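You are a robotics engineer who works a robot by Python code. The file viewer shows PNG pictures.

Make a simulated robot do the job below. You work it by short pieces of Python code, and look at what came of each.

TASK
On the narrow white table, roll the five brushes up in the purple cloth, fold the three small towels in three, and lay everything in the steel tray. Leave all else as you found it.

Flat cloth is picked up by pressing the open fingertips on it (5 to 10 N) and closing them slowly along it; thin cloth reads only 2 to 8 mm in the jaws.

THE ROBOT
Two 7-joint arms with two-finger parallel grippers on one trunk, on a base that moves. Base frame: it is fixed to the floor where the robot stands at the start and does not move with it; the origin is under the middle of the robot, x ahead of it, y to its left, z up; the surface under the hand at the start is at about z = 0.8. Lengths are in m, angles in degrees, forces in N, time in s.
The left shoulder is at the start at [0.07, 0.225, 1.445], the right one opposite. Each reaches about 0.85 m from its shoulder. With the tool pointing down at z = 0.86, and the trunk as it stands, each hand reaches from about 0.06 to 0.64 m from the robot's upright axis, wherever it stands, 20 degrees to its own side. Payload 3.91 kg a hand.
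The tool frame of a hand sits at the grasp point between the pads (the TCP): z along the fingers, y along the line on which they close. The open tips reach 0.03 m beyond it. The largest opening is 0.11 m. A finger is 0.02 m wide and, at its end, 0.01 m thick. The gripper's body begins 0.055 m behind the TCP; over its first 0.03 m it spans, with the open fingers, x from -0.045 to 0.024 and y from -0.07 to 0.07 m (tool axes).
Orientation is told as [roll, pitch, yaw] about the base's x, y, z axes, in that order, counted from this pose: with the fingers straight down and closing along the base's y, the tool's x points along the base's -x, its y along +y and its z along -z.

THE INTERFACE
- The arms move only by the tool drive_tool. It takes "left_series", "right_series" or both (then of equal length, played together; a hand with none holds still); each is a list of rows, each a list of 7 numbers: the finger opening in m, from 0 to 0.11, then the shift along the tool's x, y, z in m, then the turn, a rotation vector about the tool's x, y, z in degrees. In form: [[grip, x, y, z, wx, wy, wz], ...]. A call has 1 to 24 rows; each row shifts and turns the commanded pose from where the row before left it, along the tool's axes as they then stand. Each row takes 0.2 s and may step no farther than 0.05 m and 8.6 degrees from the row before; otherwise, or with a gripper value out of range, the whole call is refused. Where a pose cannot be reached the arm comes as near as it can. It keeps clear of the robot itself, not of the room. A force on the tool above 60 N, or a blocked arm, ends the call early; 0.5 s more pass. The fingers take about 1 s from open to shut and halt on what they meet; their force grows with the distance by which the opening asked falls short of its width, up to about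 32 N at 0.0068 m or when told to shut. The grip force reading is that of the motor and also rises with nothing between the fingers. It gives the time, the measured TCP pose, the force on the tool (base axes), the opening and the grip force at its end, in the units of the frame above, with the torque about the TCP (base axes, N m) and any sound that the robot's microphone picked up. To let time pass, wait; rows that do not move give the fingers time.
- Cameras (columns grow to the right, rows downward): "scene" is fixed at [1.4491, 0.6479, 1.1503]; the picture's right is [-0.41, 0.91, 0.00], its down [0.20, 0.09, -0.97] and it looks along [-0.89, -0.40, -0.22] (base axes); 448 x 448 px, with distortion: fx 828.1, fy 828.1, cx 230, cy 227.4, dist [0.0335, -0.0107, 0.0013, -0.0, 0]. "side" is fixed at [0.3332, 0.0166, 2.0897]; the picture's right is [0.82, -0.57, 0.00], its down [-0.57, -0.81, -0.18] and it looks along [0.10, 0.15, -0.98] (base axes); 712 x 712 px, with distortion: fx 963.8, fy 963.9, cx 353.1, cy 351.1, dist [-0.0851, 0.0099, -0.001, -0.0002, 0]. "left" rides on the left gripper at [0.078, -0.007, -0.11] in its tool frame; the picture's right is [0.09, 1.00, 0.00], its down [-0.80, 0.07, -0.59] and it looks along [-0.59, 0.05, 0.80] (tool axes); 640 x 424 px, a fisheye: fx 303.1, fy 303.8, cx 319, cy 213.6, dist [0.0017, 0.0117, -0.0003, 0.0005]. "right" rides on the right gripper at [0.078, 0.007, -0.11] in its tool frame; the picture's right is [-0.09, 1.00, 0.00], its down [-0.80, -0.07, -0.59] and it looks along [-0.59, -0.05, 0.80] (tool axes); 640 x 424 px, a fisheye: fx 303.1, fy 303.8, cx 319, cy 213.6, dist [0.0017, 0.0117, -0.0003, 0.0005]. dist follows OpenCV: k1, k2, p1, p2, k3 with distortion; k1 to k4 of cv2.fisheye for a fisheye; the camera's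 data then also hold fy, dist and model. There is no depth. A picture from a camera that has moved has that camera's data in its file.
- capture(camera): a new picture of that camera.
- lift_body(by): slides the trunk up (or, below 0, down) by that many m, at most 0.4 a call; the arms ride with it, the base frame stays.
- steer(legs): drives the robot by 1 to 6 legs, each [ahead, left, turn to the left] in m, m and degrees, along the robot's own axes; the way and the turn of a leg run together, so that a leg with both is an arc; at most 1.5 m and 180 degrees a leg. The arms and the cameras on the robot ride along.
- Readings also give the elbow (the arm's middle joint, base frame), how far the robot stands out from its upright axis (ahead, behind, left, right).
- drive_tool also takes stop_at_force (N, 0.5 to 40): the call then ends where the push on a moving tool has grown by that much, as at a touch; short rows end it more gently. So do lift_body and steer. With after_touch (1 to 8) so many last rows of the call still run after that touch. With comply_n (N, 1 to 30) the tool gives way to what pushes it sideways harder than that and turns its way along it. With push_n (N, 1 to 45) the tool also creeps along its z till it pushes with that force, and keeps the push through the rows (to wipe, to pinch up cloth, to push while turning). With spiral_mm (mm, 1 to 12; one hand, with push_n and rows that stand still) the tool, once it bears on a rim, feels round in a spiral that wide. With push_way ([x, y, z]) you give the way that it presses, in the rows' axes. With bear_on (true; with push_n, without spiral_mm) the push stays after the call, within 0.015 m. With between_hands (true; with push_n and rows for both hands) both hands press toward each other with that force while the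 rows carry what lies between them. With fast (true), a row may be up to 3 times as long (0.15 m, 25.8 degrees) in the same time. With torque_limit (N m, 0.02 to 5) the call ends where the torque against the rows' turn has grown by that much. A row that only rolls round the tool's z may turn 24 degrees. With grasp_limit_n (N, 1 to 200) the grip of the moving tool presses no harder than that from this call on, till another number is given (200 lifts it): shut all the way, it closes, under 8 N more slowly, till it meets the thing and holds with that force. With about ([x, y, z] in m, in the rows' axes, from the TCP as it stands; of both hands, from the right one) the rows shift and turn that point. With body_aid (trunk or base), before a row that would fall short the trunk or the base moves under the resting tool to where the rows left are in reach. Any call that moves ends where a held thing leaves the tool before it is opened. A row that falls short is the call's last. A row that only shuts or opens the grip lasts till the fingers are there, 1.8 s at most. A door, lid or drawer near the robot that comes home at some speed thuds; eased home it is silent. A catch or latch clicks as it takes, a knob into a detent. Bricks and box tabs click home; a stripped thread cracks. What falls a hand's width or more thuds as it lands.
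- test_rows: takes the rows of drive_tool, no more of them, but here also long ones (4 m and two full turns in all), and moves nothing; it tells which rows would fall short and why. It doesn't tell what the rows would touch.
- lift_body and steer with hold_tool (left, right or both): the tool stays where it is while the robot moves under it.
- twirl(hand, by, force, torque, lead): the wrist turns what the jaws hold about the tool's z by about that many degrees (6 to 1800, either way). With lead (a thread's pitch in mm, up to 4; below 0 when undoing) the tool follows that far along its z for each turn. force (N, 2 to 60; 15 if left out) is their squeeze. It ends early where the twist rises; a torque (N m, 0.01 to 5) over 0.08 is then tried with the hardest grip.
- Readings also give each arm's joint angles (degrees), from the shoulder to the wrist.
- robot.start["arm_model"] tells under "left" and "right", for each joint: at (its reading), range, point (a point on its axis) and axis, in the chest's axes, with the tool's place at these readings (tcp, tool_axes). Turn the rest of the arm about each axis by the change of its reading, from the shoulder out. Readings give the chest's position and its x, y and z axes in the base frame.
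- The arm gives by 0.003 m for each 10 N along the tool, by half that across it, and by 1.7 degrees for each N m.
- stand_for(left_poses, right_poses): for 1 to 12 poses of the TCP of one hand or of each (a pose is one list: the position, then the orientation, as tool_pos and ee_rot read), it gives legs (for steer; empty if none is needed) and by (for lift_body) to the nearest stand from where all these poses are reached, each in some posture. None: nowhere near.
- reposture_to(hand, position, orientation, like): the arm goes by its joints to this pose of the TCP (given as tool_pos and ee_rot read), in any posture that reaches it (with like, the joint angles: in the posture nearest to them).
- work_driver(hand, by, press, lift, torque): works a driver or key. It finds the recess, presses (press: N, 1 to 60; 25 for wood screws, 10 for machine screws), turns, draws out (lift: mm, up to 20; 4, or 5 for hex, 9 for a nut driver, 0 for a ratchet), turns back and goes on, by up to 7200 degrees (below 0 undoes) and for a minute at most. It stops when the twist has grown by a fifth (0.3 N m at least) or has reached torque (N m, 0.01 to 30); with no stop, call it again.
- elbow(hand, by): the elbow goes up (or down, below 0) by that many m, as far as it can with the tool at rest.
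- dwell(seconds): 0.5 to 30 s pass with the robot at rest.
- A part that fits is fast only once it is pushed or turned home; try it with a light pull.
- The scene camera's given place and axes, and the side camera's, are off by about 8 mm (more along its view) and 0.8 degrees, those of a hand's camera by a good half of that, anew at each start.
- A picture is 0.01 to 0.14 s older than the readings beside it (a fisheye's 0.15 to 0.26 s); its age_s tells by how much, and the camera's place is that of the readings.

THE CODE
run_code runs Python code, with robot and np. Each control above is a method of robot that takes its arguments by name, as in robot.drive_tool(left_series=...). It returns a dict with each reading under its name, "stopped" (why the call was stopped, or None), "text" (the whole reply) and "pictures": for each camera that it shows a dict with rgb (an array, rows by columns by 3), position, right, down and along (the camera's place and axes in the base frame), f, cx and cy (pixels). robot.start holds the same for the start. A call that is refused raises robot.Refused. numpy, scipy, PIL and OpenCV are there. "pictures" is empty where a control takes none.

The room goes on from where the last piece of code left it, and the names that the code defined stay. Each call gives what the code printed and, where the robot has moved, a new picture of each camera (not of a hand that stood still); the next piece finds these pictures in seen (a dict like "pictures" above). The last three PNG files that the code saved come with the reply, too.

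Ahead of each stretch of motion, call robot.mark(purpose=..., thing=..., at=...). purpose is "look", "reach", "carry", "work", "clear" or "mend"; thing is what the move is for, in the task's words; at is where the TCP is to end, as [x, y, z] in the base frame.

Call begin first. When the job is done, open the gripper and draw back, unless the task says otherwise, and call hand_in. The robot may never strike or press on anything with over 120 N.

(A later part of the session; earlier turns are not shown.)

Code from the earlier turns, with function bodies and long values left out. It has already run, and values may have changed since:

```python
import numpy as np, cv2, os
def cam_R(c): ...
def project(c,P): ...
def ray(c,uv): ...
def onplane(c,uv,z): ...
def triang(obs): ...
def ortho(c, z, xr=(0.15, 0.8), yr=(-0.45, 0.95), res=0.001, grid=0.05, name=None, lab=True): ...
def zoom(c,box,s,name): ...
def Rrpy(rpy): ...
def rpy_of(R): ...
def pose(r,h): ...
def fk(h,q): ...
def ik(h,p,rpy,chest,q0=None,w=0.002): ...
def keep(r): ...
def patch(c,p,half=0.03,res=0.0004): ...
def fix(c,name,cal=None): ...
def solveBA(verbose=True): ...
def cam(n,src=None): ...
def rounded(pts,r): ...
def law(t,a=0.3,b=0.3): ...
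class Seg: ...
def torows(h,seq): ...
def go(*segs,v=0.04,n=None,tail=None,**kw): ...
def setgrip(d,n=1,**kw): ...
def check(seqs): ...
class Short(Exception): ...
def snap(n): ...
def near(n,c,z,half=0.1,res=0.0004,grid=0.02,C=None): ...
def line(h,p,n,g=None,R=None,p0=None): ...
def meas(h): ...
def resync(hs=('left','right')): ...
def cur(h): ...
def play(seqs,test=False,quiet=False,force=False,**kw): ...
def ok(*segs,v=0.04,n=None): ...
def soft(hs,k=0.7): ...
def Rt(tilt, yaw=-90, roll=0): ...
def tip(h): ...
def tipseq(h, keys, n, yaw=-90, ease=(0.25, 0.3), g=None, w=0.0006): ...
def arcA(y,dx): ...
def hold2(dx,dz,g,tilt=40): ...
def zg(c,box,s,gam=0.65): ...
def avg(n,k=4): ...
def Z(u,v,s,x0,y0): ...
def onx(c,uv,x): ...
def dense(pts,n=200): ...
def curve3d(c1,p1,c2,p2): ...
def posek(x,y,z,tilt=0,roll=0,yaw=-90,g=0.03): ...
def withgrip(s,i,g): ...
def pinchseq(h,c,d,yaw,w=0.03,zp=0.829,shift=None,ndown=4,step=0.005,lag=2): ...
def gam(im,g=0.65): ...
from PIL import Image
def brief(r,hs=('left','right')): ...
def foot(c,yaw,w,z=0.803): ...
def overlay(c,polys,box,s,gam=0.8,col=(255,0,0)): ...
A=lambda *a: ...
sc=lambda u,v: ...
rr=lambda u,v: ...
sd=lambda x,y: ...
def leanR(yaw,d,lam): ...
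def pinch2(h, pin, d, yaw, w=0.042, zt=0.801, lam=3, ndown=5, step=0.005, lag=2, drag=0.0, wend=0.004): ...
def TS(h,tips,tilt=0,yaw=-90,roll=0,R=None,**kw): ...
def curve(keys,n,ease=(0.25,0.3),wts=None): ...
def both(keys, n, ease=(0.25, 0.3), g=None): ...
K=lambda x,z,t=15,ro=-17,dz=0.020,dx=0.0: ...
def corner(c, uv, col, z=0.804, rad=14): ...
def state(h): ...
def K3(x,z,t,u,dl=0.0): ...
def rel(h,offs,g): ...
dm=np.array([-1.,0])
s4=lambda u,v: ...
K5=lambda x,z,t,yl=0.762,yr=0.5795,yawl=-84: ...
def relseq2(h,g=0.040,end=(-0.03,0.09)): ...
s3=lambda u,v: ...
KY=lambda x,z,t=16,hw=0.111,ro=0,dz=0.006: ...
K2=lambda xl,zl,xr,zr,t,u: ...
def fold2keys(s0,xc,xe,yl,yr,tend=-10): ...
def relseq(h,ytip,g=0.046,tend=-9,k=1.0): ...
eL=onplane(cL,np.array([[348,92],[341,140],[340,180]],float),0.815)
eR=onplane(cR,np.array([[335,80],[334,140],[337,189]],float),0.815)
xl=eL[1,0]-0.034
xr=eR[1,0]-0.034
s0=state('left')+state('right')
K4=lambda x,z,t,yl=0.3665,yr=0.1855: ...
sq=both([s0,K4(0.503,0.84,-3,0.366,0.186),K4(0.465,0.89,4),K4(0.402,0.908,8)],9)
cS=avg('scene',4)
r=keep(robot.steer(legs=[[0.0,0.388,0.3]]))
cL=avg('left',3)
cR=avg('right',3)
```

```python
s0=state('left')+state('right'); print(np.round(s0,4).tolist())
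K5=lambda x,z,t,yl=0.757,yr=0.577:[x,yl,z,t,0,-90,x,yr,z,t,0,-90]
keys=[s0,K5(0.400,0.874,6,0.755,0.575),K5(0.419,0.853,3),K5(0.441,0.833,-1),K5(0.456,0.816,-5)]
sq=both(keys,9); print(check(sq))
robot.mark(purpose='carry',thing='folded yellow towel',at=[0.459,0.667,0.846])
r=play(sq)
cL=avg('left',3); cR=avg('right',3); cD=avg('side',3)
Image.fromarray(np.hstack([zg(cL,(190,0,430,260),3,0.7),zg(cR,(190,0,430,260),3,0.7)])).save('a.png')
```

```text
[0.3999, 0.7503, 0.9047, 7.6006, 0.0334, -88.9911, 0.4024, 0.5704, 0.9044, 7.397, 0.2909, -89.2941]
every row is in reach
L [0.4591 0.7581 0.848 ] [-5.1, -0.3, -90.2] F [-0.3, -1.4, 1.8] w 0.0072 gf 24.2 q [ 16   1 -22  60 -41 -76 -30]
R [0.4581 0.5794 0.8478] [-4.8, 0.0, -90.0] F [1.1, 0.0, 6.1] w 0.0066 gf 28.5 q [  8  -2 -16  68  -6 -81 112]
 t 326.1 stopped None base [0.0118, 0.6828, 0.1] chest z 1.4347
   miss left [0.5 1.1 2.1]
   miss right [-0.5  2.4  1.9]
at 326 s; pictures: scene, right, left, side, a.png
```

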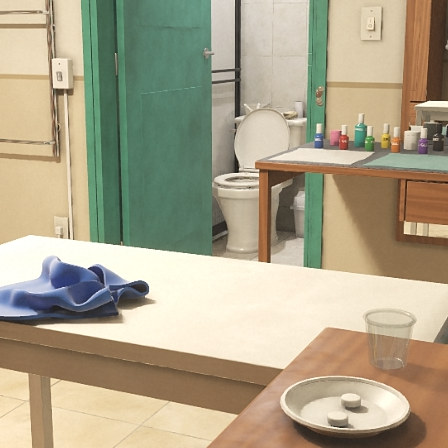

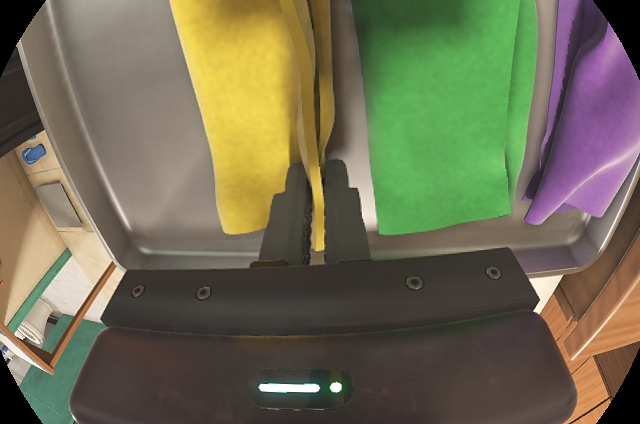

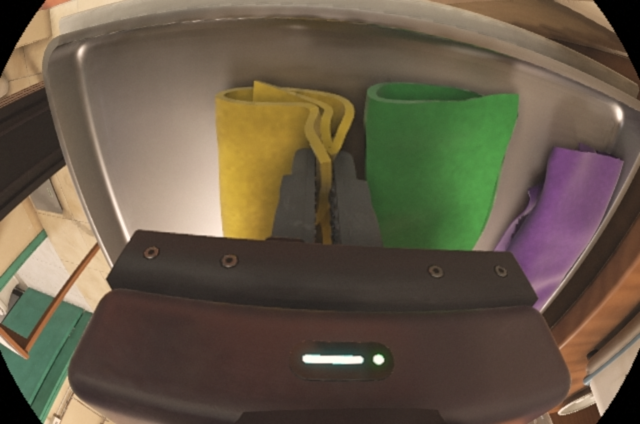

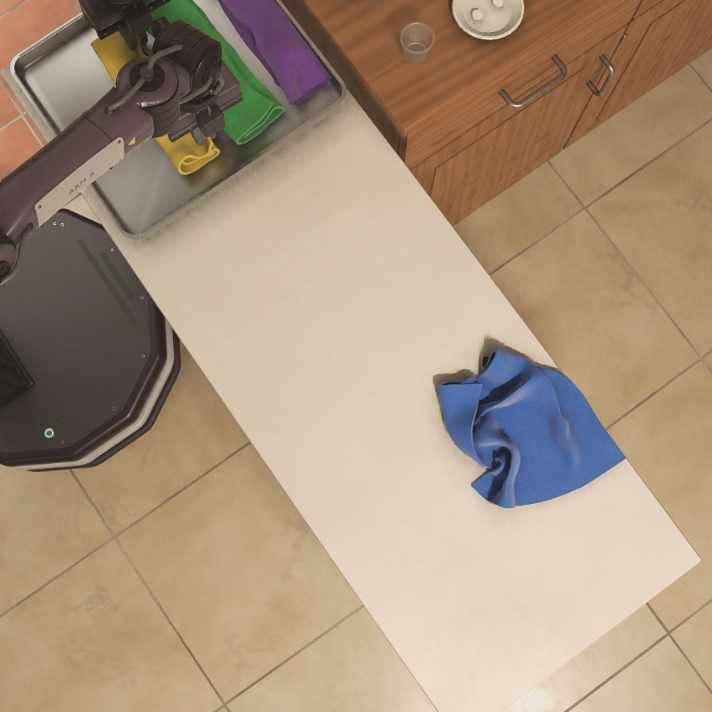

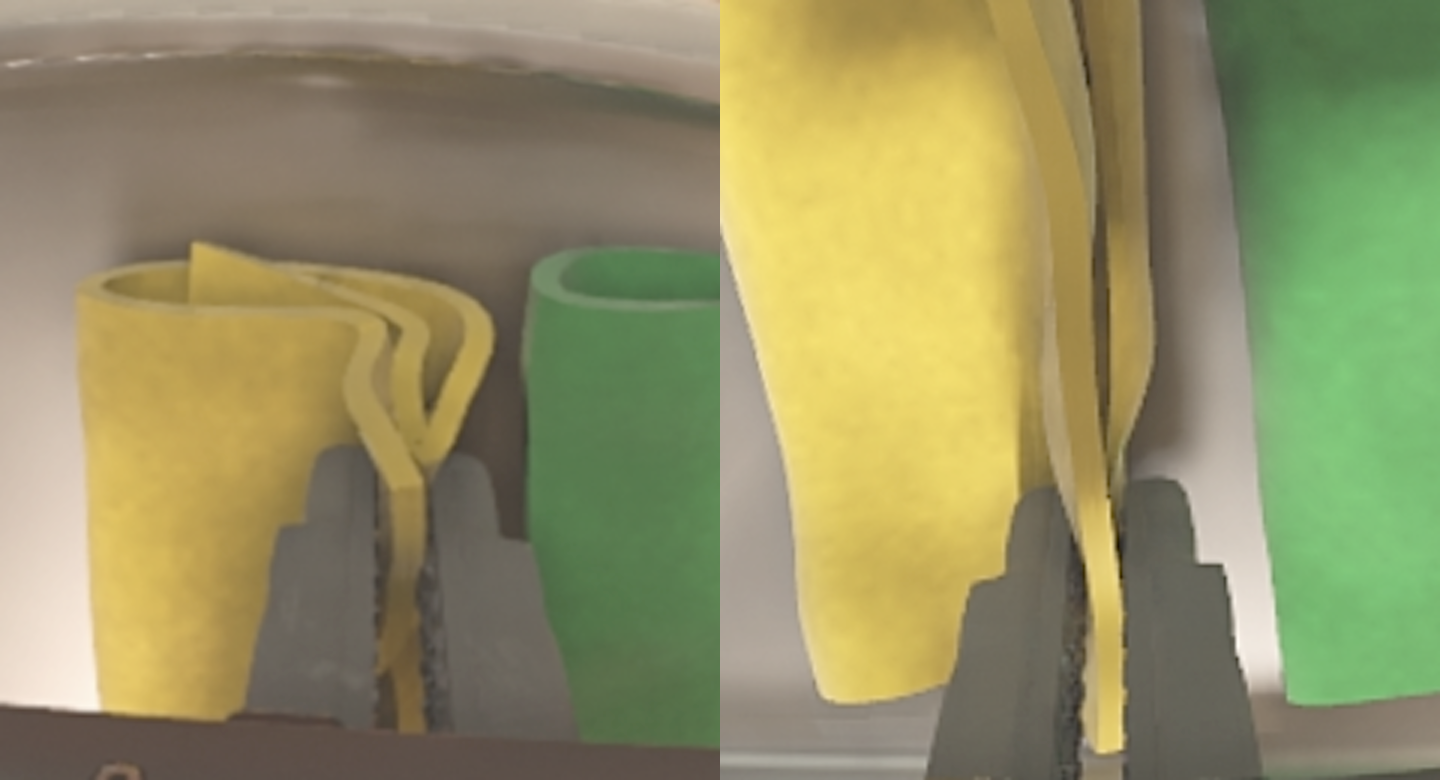

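```python
print(onplane(cL,np.array([[216,100],[220,200]],float),0.817).round(3),onplane(cR,np.array([[172,5],[208,140],[222,225]],float),0.817).round(3))
robot.mark(purpose='clear',thing='folded yellow towel',at=[0.47,0.667,0.935])
def relseq3(h,g=0.028,end=(0.012,0.09)):
    s=state(h); out=[]
    for dx,dz in [(0.0,0.0007),(-0.0005,0.0015),(0.0,0.003),(0.002,0.006),(0.005,0.014),(0.009,0.026),(0.012,0.043),(0.012,0.7*end[1]),(0.012,0.92*end[1]),end]:
        out.append(posek(s[0]+dx,s[1],s[2]+dz,tilt=s[3],roll=s[4],yaw=s[5],g=g if dz<0.01 else 0.04))
    return out
r=play({'left':relseq3('left'),'right':relseq3('right')})
cL=avg('left',3); cR=avg('right',3); cD=avg('side',3)
Image.fromarray(np.hstack([zg(cL,(200,0,440,260),3,0.7),zg(cR,(200,0,440,260),3,0.7)])).save('a.png')
```

```text
[[0.399 0.79  0.817]
 [0.396 0.728 0.817]] [[0.395 0.677 0.817]
 [0.399 0.605 0.817]
 [0.391 0.547 0.817]]
L [0.4716 0.7589 0.9348] [-5.2, -0.1, -90.2] F [-1.3, -0.8, -1.3] w 0.0401 gf 0.0 q [ 13  -7  -7  75 -51 -95 -30]
R [0.4704 0.579  0.9355] [-4.9, -0.2, -89.9] F [-0.3, -1.9, 0.9] w 0.0396 gf 0.1 q [  7  -3 -14  83  -5 -96 110]
 t 331.1 stopped None base [0.0118, 0.6828, 0.1] chest z 1.4345
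   miss left [ 1.   1.9 -1.1]
   miss right [-0.2  2.  -0.4]
at 331 s; pictures: scene, right, left, side, a.png
```

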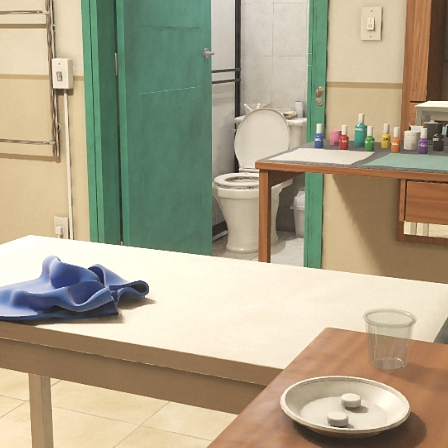

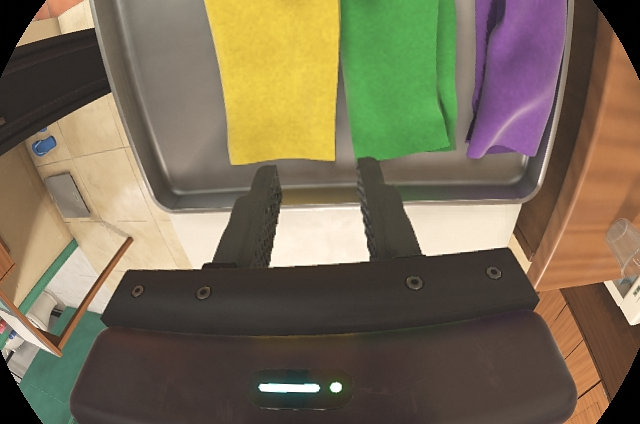

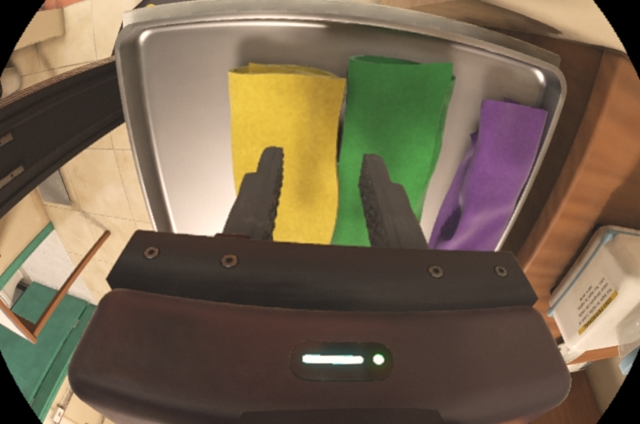

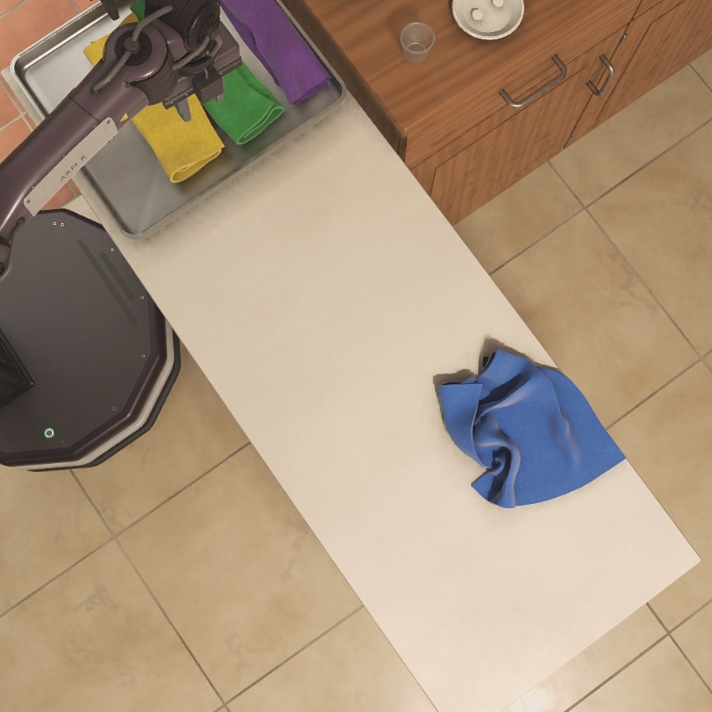

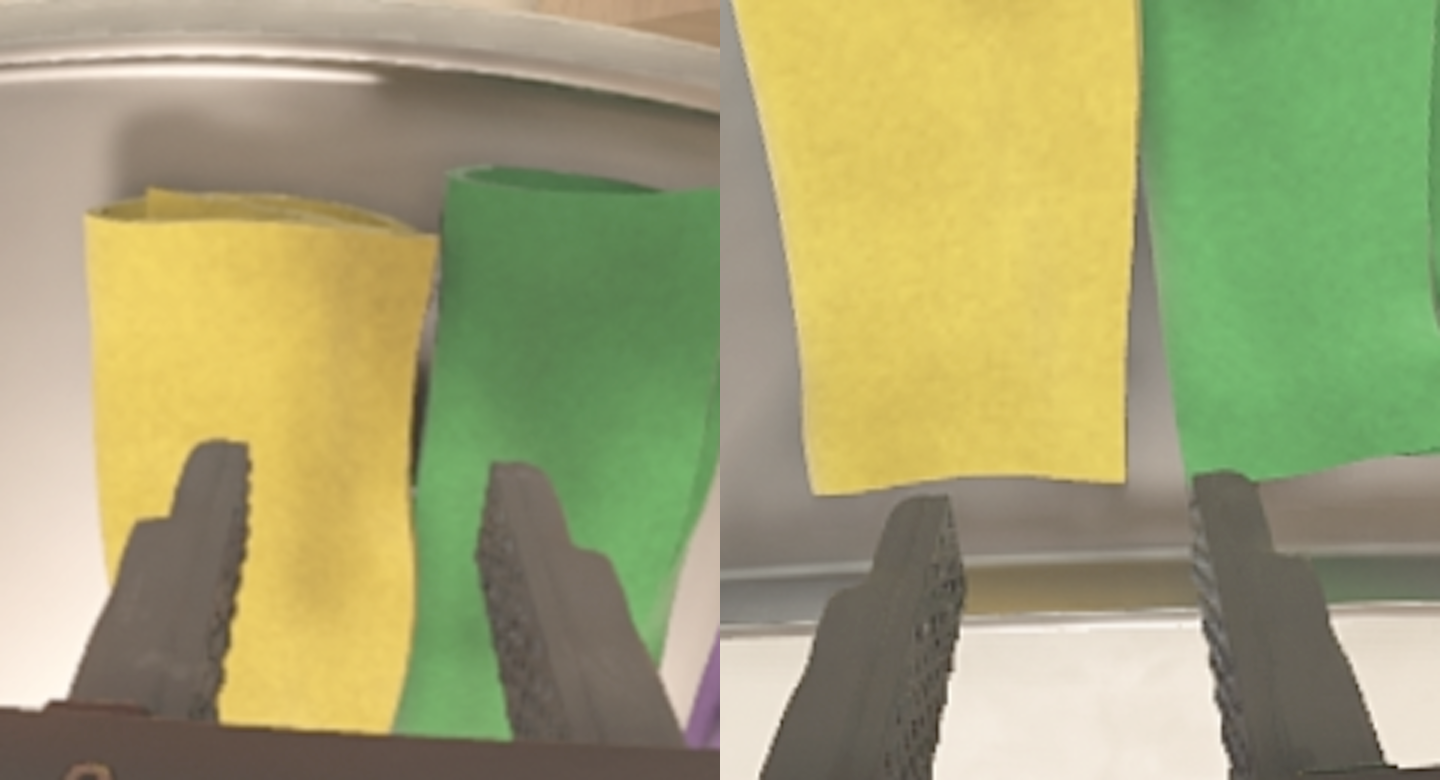

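```python
print('yellow near side',onplane(cL,np.array([[228,72],[231,140],[236,190]],float),0.817).round(3),onplane(cR,np.array([[204,3],[223,90],[230,160]],float),0.817).round(3))
cD=avg('side',10); cS=avg('scene',10); SD=cD
ortho(cD,0.805,xr=(0.44,0.70),yr=(-0.16,0.14),res=0.00028,grid=0.05,name='c.png')
Image.fromarray(zg(cS,(0,230,170,340),7,0.7)).save('b.png')
```

```text
yellow near side [[0.385 0.789 0.817]
 [0.386 0.729 0.817]
 [0.387 0.678 0.817]] [[0.384 0.684 0.817]
 [0.386 0.613 0.817]
 [0.378 0.55  0.817]]
at 331 s; pictures: c.png, b.png
```

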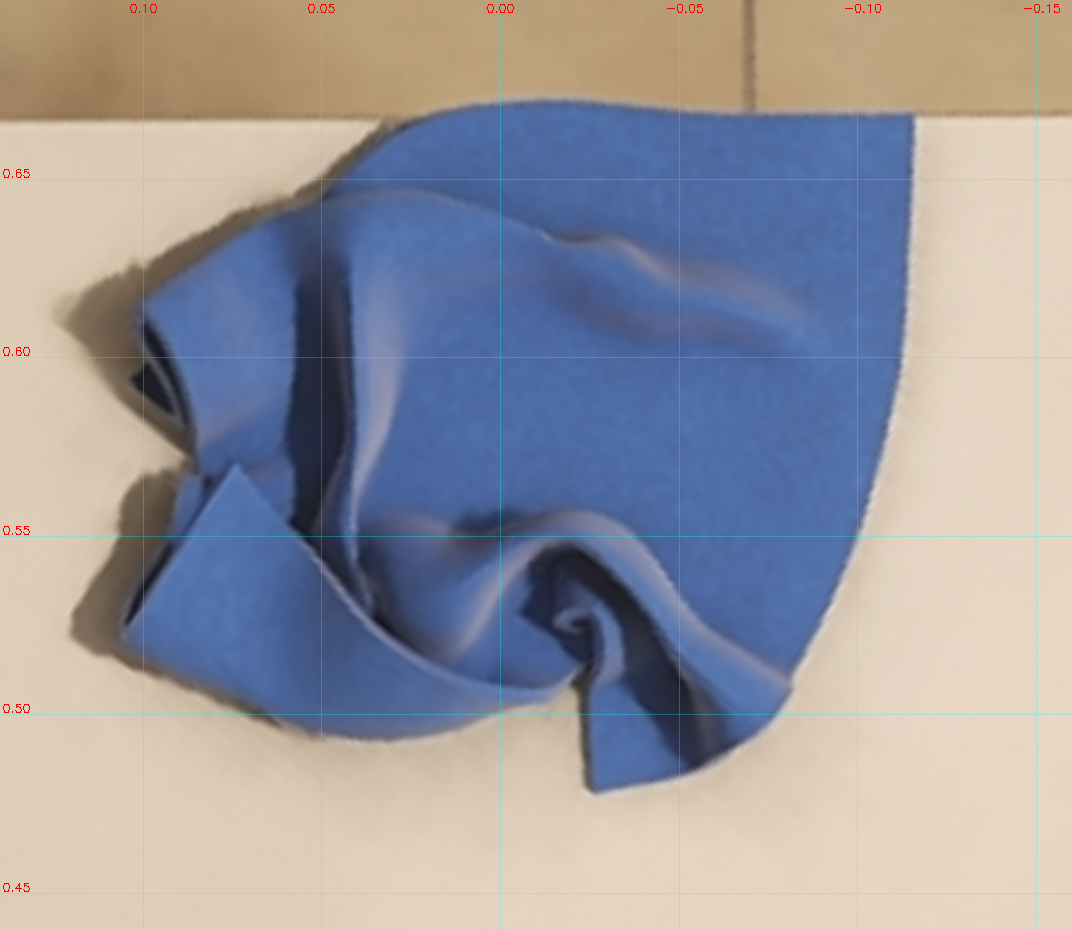

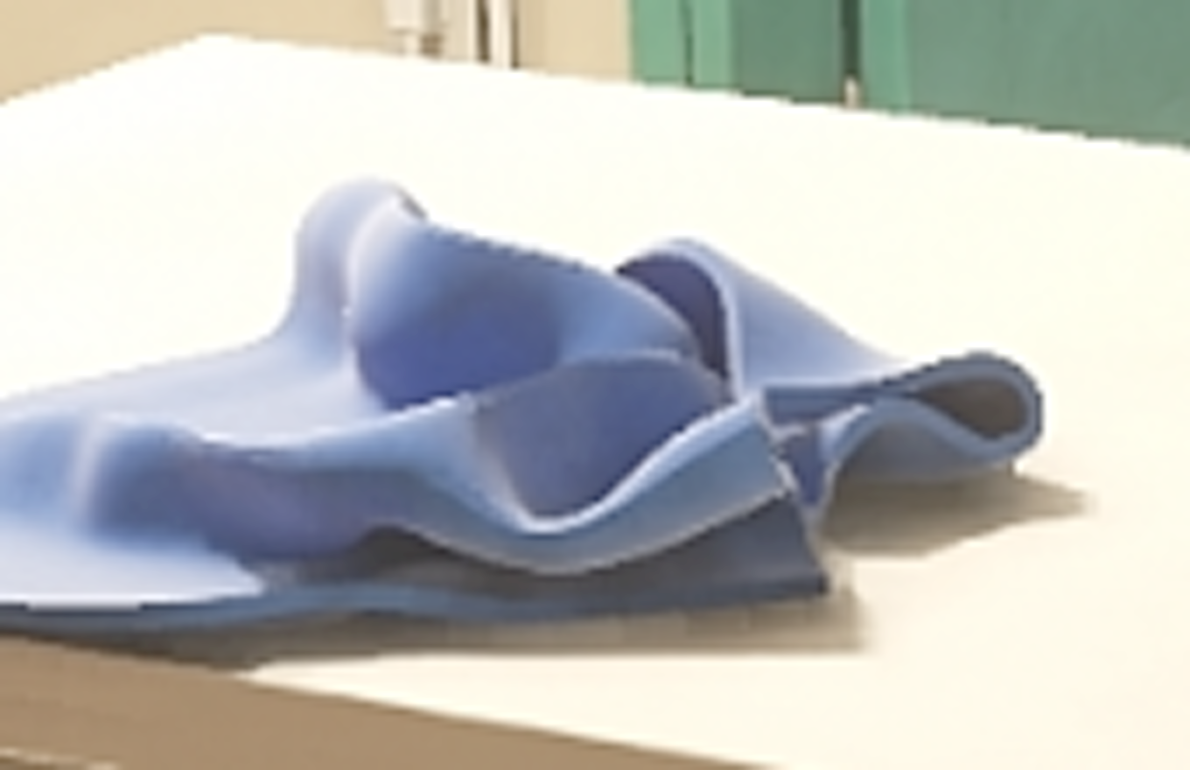

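```python
robot.mark(purpose='reach',thing='blue towel corners',at=[0.57,-0.07,0.885])
r=keep(robot.steer(legs=[[0.068,-0.655,0.0]])); resync(); brief(r)
yB1=37; dB1=np.array([-np.sin(np.radians(yB1)),np.cos(np.radians(yB1))]); yB2=-132; dB2=np.array([-np.sin(np.radians(yB2)),np.cos(np.radians(yB2))])
B1=np.array([0.665,-0.118]); B2=np.array([0.475,-0.028])
sR=Seg('right',[[0.60,-0.115,0.925],np.r_[B1+0.011*dB1,0.88]],rpy=[0,0,yB1],grip=0.040)
sL=Seg('left',[[0.48,0.06,0.925],np.r_[B2+0.009*dB2,0.885]],rpy=[0,0,yB2],grip=0.038,win=(0.2,1))
print(ok(sL,sR))
```

```text
L [0.5451 0.1071 0.9351] [-5.2, -0.2, -89.2] F [0.0, -0.2, -1.9] w 0.0401 gf 0.0 q [ 13  -7  -7  75 -51 -96 -30]
R [ 0.5471 -0.0723  0.9359] [-4.9, -0.2, -88.9] F [0.2, -0.5, 1.1] w 0.0396 gf 0.0 q [  7  -3 -14  83  -5 -96 110]
 t 335.2 stopped None base [0.0867, 0.0208, 1.2] chest z 1.4345
(True, 18, 'every row is in reach')
at 335 s; pictures: scene, right, left, side
```

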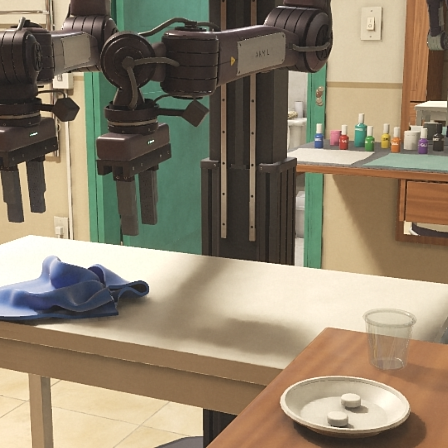

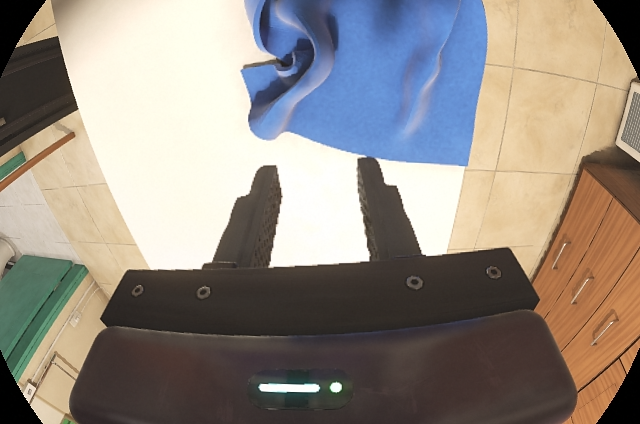

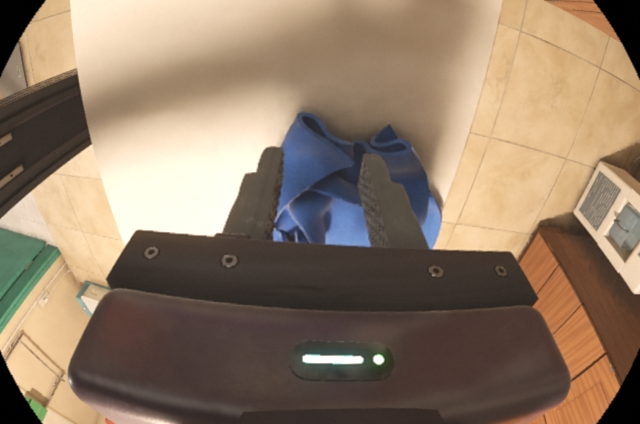

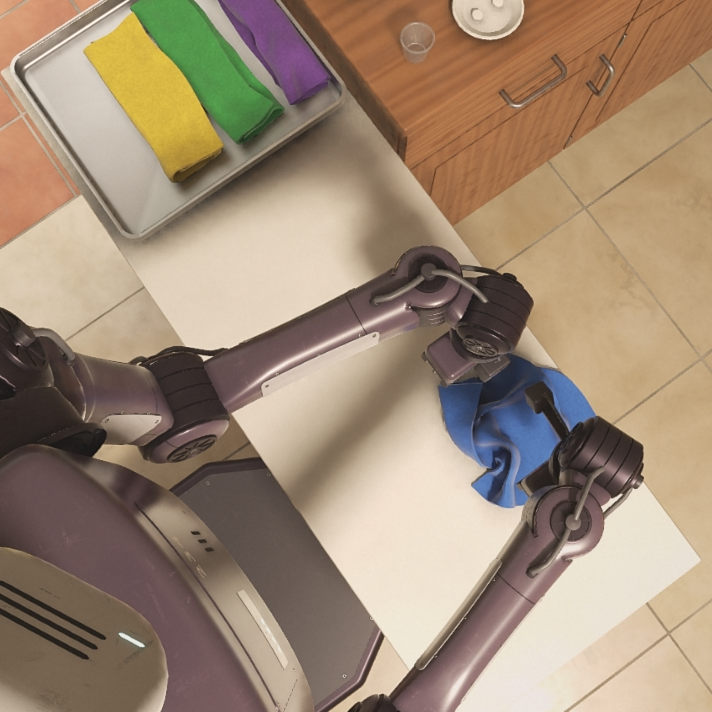

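```python
cR0=avg('right',4)
b1=onplane(cR0,A(468.5,166),0.804)[0][:2]; b2=onplane(cR0,A(241,70),0.804)[0][:2]; print(b1,b2, onplane(cR0,np.array([[464,175],[455,220]],float),0.801).round(3))
B1=(B1+b1)/2; B2=(B2+b2)/2
sR=Seg('right',[[0.60,-0.115,0.925],np.r_[B1+0.011*dB1,0.88]],rpy=[0,0,yB1],grip=0.040)
sL=Seg('left',[[0.48,0.06,0.925],np.r_[B2+0.009*dB2,0.885]],rpy=[0,0,yB2],grip=0.038,win=(0.2,1))
r=go(sL,sR)
cL=avg('left',4); cR=avg('right',4)
Image.fromarray(np.hstack([zg(cL,(250,70,400,220),5,0.8),zg(cR,(250,70,400,220),5,0.8)])).save('a.png')
```

```text
[ 0.66914863 -0.11963779] [ 0.47523731 -0.02817237] [[ 0.668 -0.131  0.801]
 [ 0.668 -0.184  0.801]]
L [ 0.4815 -0.0349  0.885 ] [0.1, -0.1, -131.9] F [1.3, -0.2, -2.8] w 0.0371 gf 0.0 q [ 20  -4 -45  64 -51 -75 -39]
R [ 0.6605 -0.111   0.8799] [0.2, -0.2, 37.0] F [0.3, -0.9, 1.4] w 0.0396 gf 0.0 q [ 39   5 -25  36 -47 -62  25]
 t 340.0 stopped None base [0.0868, 0.0206, 1.2] chest z 1.4346
   miss left [-0.3 -0.8  0. ]
   miss right [ 0.  -1.  -0.1]
at 340 s; pictures: scene, right, left, side, a.png
```

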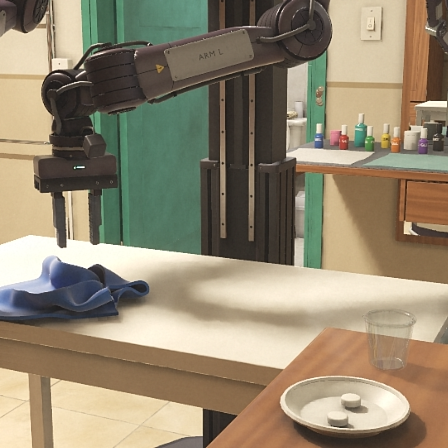

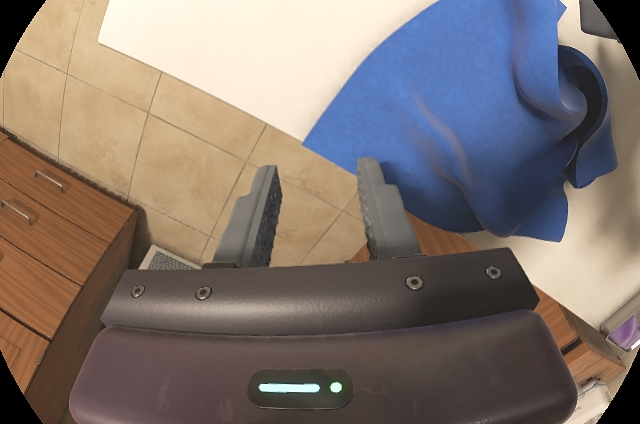

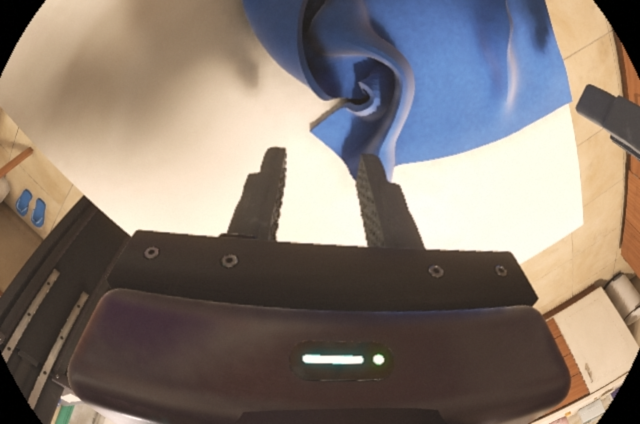

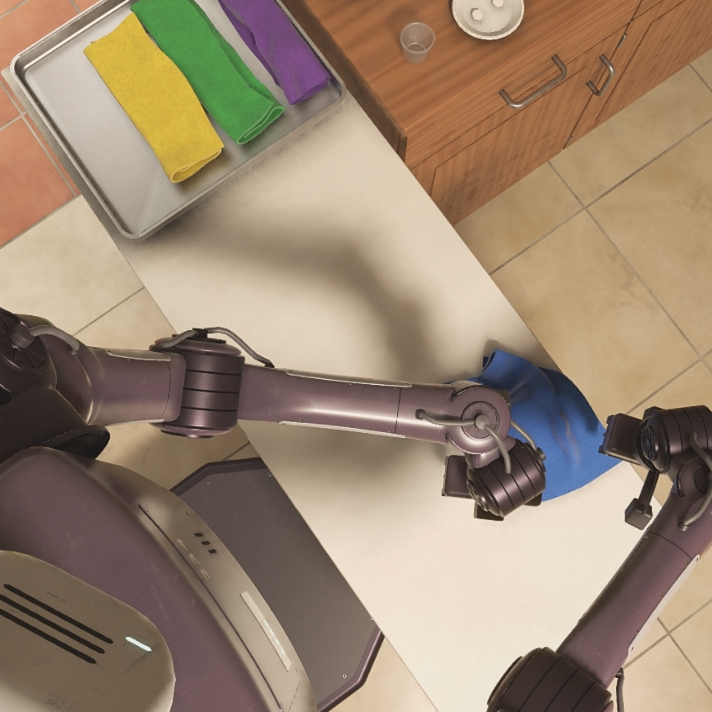

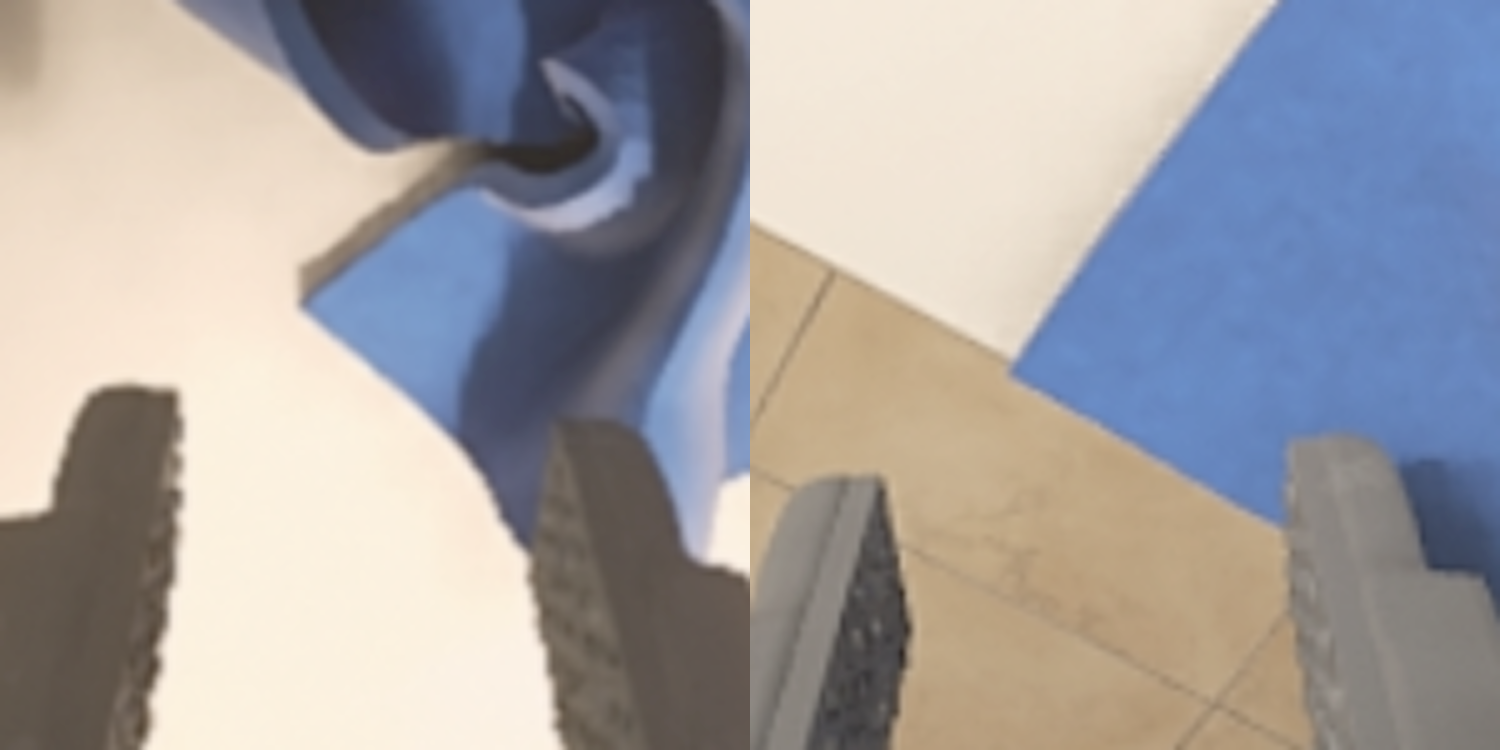

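```python
tL=onplane(cL,A(250+300/5-.4,70+307/5-.4),0.805)[0][:2]; tR=onplane(cR,A(250+260/5-.4,70+375/5-.4),0.804)[0][:2]; print(tL,tR)
pinL=tL+0.028*dB2; pinR=tR+0.031*dB1
pq={'left':pinch2('left',pinL,dB2,yB2,w=0.037,zt=0.8003,lam=4,ndown=5,step=0.0045),'right':pinch2('right',pinR,dB1,yB1,w=0.039,zt=0.8006,lam=2.5,ndown=5)}
print([len(v) for v in pq.values()]); print(check(pq))
a=overlay(cL,foot(pinL-0.0185*dB2,yB2,0.037),np.array((250,70,400,220)),5); b=overlay(cR,foot(pinR-0.0195*dB1,yB1,0.039),np.array((250,70,400,220)),5)
Image.fromarray(np.hstack([a,b])).save('a.png')
```

```text
[ 0.47515622 -0.02981377] [ 0.66746673 -0.11899681]
[15, 15]
every row is in reach
at 340 s; pictures: scene, side, a.png
```

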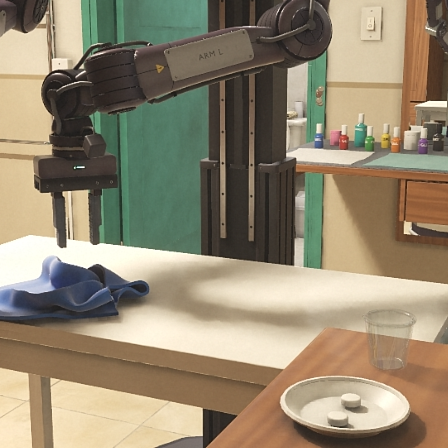

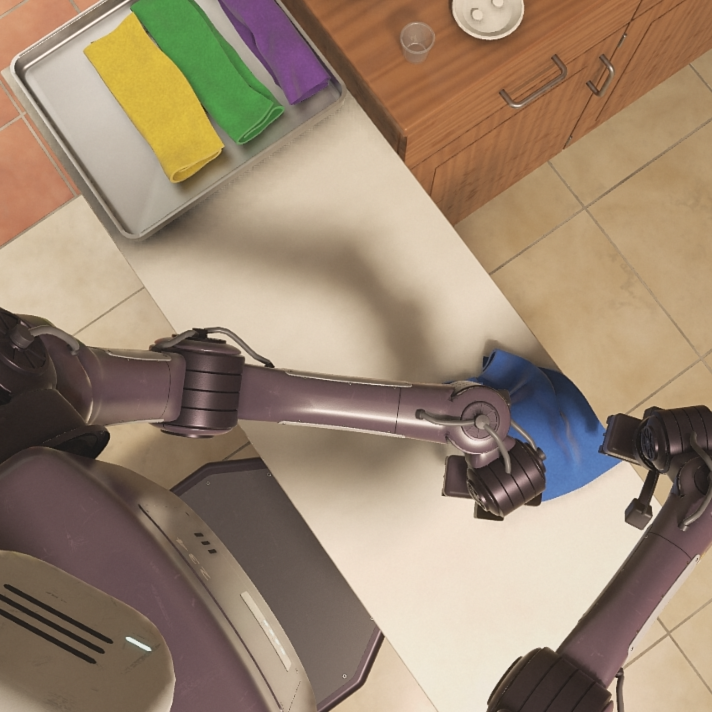

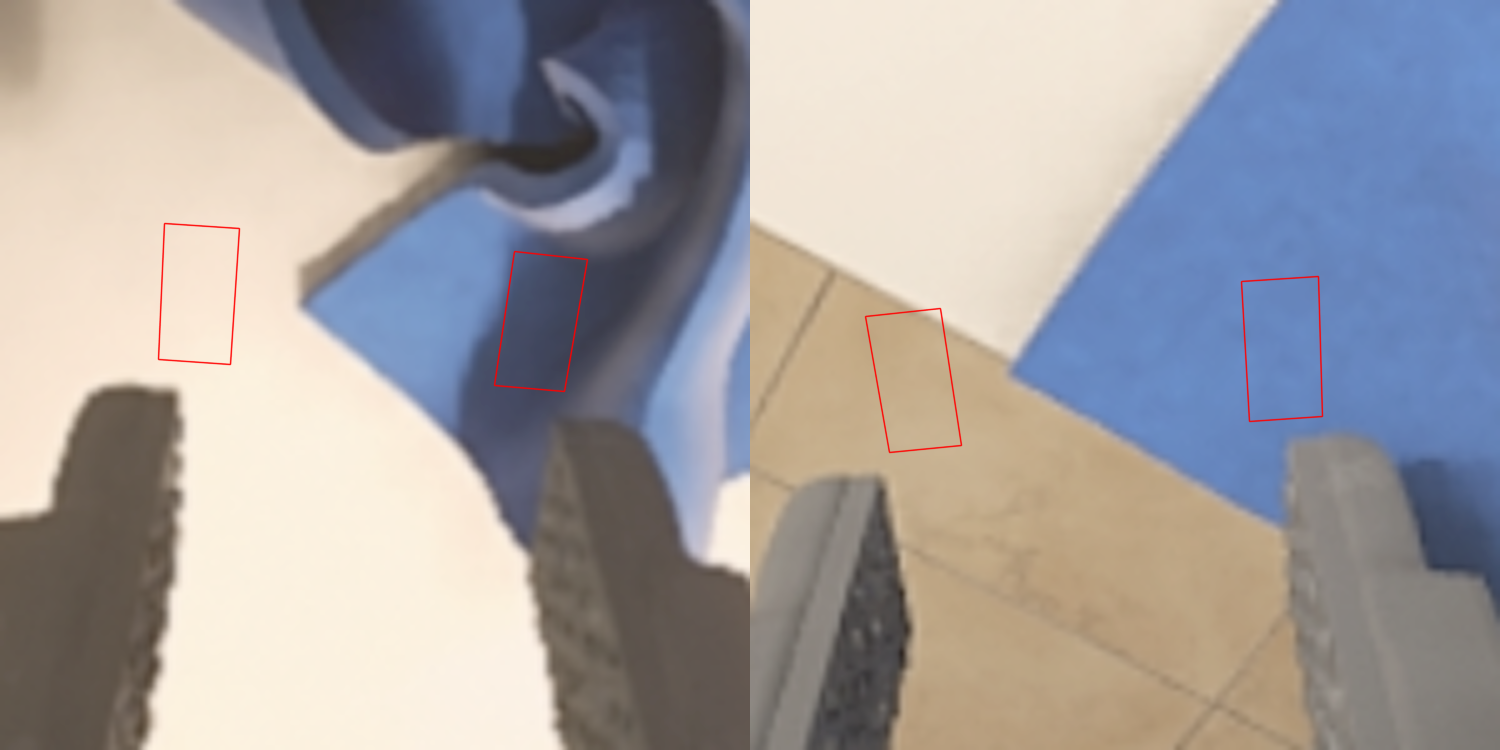

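```python
pq['right']=pinch2('right',pinR+[-0.001,-0.0005],dB1,yB1,w=0.039,zt=0.8007,lam=2,ndown=5)
robot.mark(purpose='reach',thing='blue towel corners',at=[*pinR,0.831])
r=play(pq)
cL=avg('left',3); cR=avg('right',3)
Image.fromarray(np.hstack([zg(cL,(240,50,420,240),4,0.7),zg(cR,(230,60,410,250),4,0.7)])).save('a.png')
```

```text
L [ 0.4935 -0.0467  0.8331] [4.2, -0.1, -132.0] F [-2.5, 1.0, 7.5] w 0.0026 gf 30.1 q [ 25  -4 -56  52 -38 -60 -44]
R [ 0.6525 -0.0971  0.8334] [2.1, -0.4, 37.1] F [0.9, -2.3, 7.1] w 0.0026 gf 24.7 q [ 40  -1 -20  22 -28 -58   4]
 t 344.0 stopped None base [0.0868, 0.0206, 1.2] chest z 1.434
   miss left [ 0.6 -0.9  3. ]
   miss right [2.9 0.1 2.8]
at 344 s; pictures: scene, right, left, side, a.png
```

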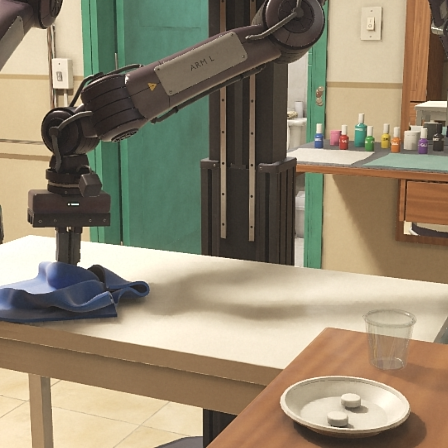

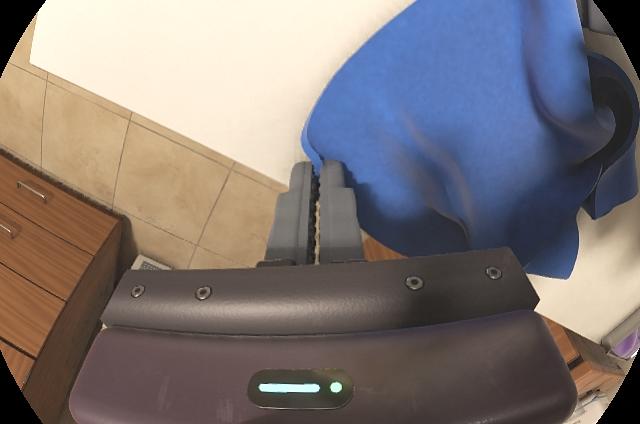

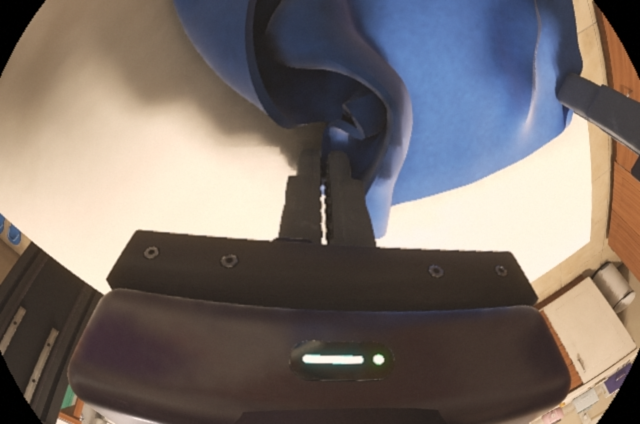

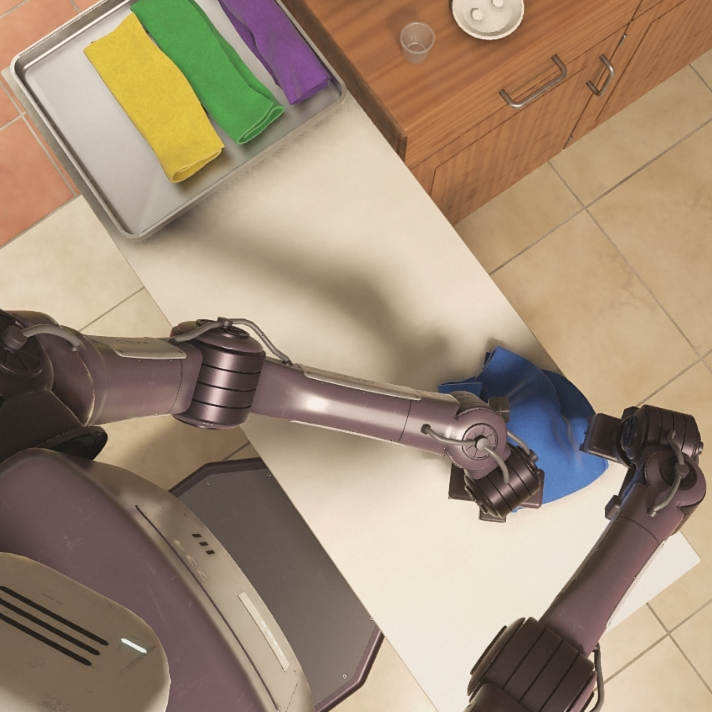

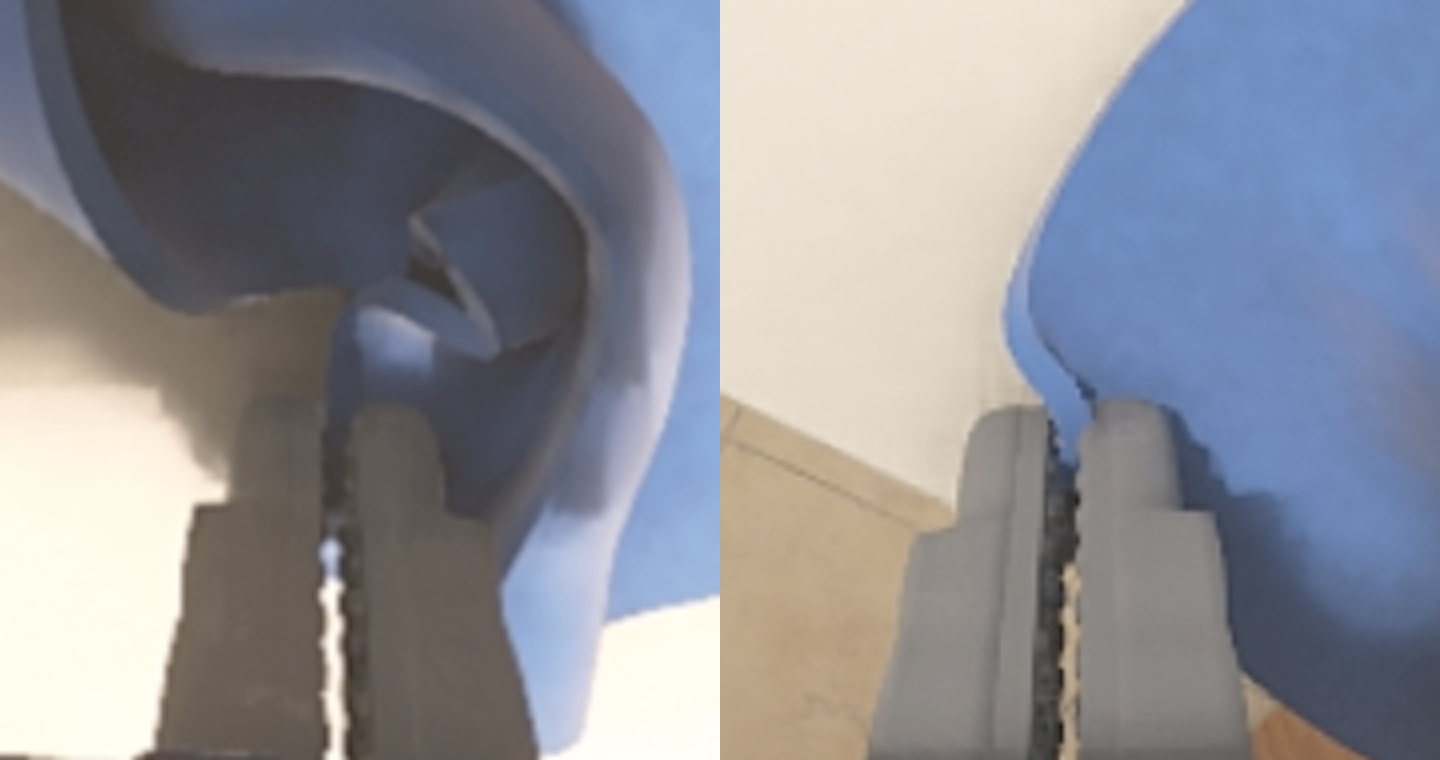

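```python
soft(['left','right'])
robot.mark(purpose='carry',thing='blue towel',at=[0.47,0.02,1.11])
s0=state('left')+state('right'); print(np.round(s0,3).tolist())
keys=[s0,[0.487,-0.025,0.885,4,-2,-124, 0.633,-0.10,0.885,3,1,22],[0.478,0.055,0.99,10,-3,-108, 0.555,-0.108,0.99,10,2,-26],[0.48,0.125,1.082,18,-3,-94, 0.48,-0.085,1.082,18,4,-76]]
sq=both(keys,19,ease=(0.2,0.25)); print(check(sq))
r=play(sq)
cS=avg('scene',4); cL=avg('left',3); cR=avg('right',3)
Image.fromarray(zg(cS,(0,0,300,320),3,0.8)).save('b.png')
```

```text
[0.495, -0.048, 0.802, 3.006, -2.766, -132.071, 0.651, -0.096, 0.803, -1.096, 1.731, 37.029]
every row is in reach
Traceback (most recent call last):
  File "code139", line 6, in <module>
    r=play(sq)
  File "code15", line 16, in play
    r=keep(robot.drive_tool(**rows,**kw))
           ~~~~~~~~~~~~~~~~^^^^^^^^^^^^^
Refused: row 10 steps farther than a row can; nothing moved
at 344 s; pictures: scene, side
```

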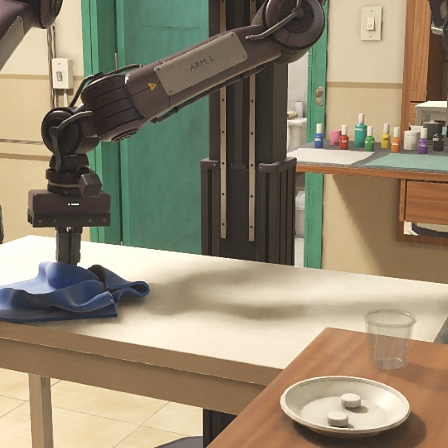

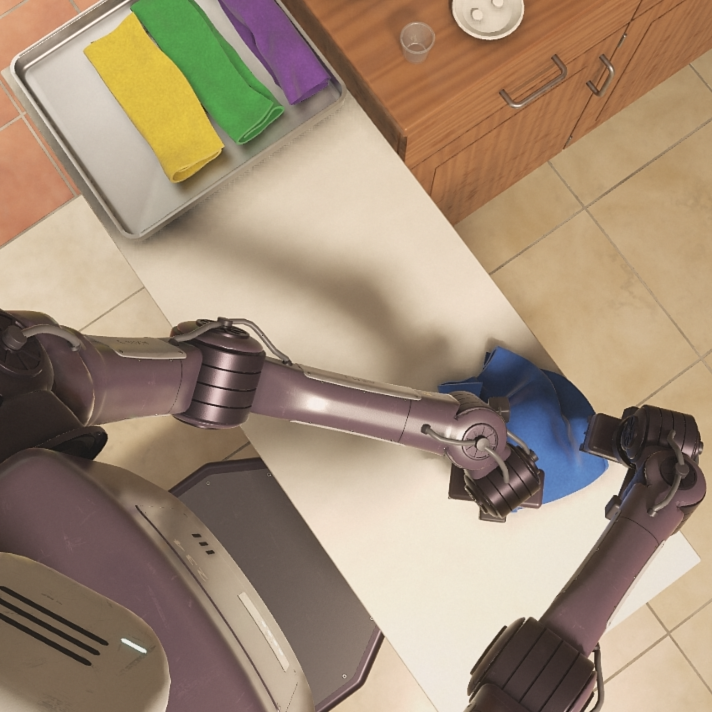

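```python
sq=both(keys,21,ease=(0.18,0.22))
r=play(sq)
cS=avg('scene',4); cL=avg('left',3); cR=avg('right',3)
Image.fromarray(zg(cS,(0,0,300,320),3,0.8)).save('b.png')
```

```text
L [0.4708 0.1262 1.1089] [18.1, -1.5, -93.8] F [-0.2, 0.2, -1.8] w 0.0025 gf 29.7 q [ -12   -7  -11  129  -43 -103  -46]
R [ 0.4701 -0.0875  1.1086] [18.3, -0.3, -76.6] F [-0.8, -1.0, 0.2] w 0.0025 gf 24.2 q [ -13    8  -20  133   -4 -100  103]
 t 349.2 stopped None base [0.0868, 0.0206, 1.2] chest z 1.435
   miss left [ 0.1 -0.3 -1.6]
   miss right [-0.6 -0.5 -1.9]
at 352 s; pictures: scene, right, left, side, b.png
```

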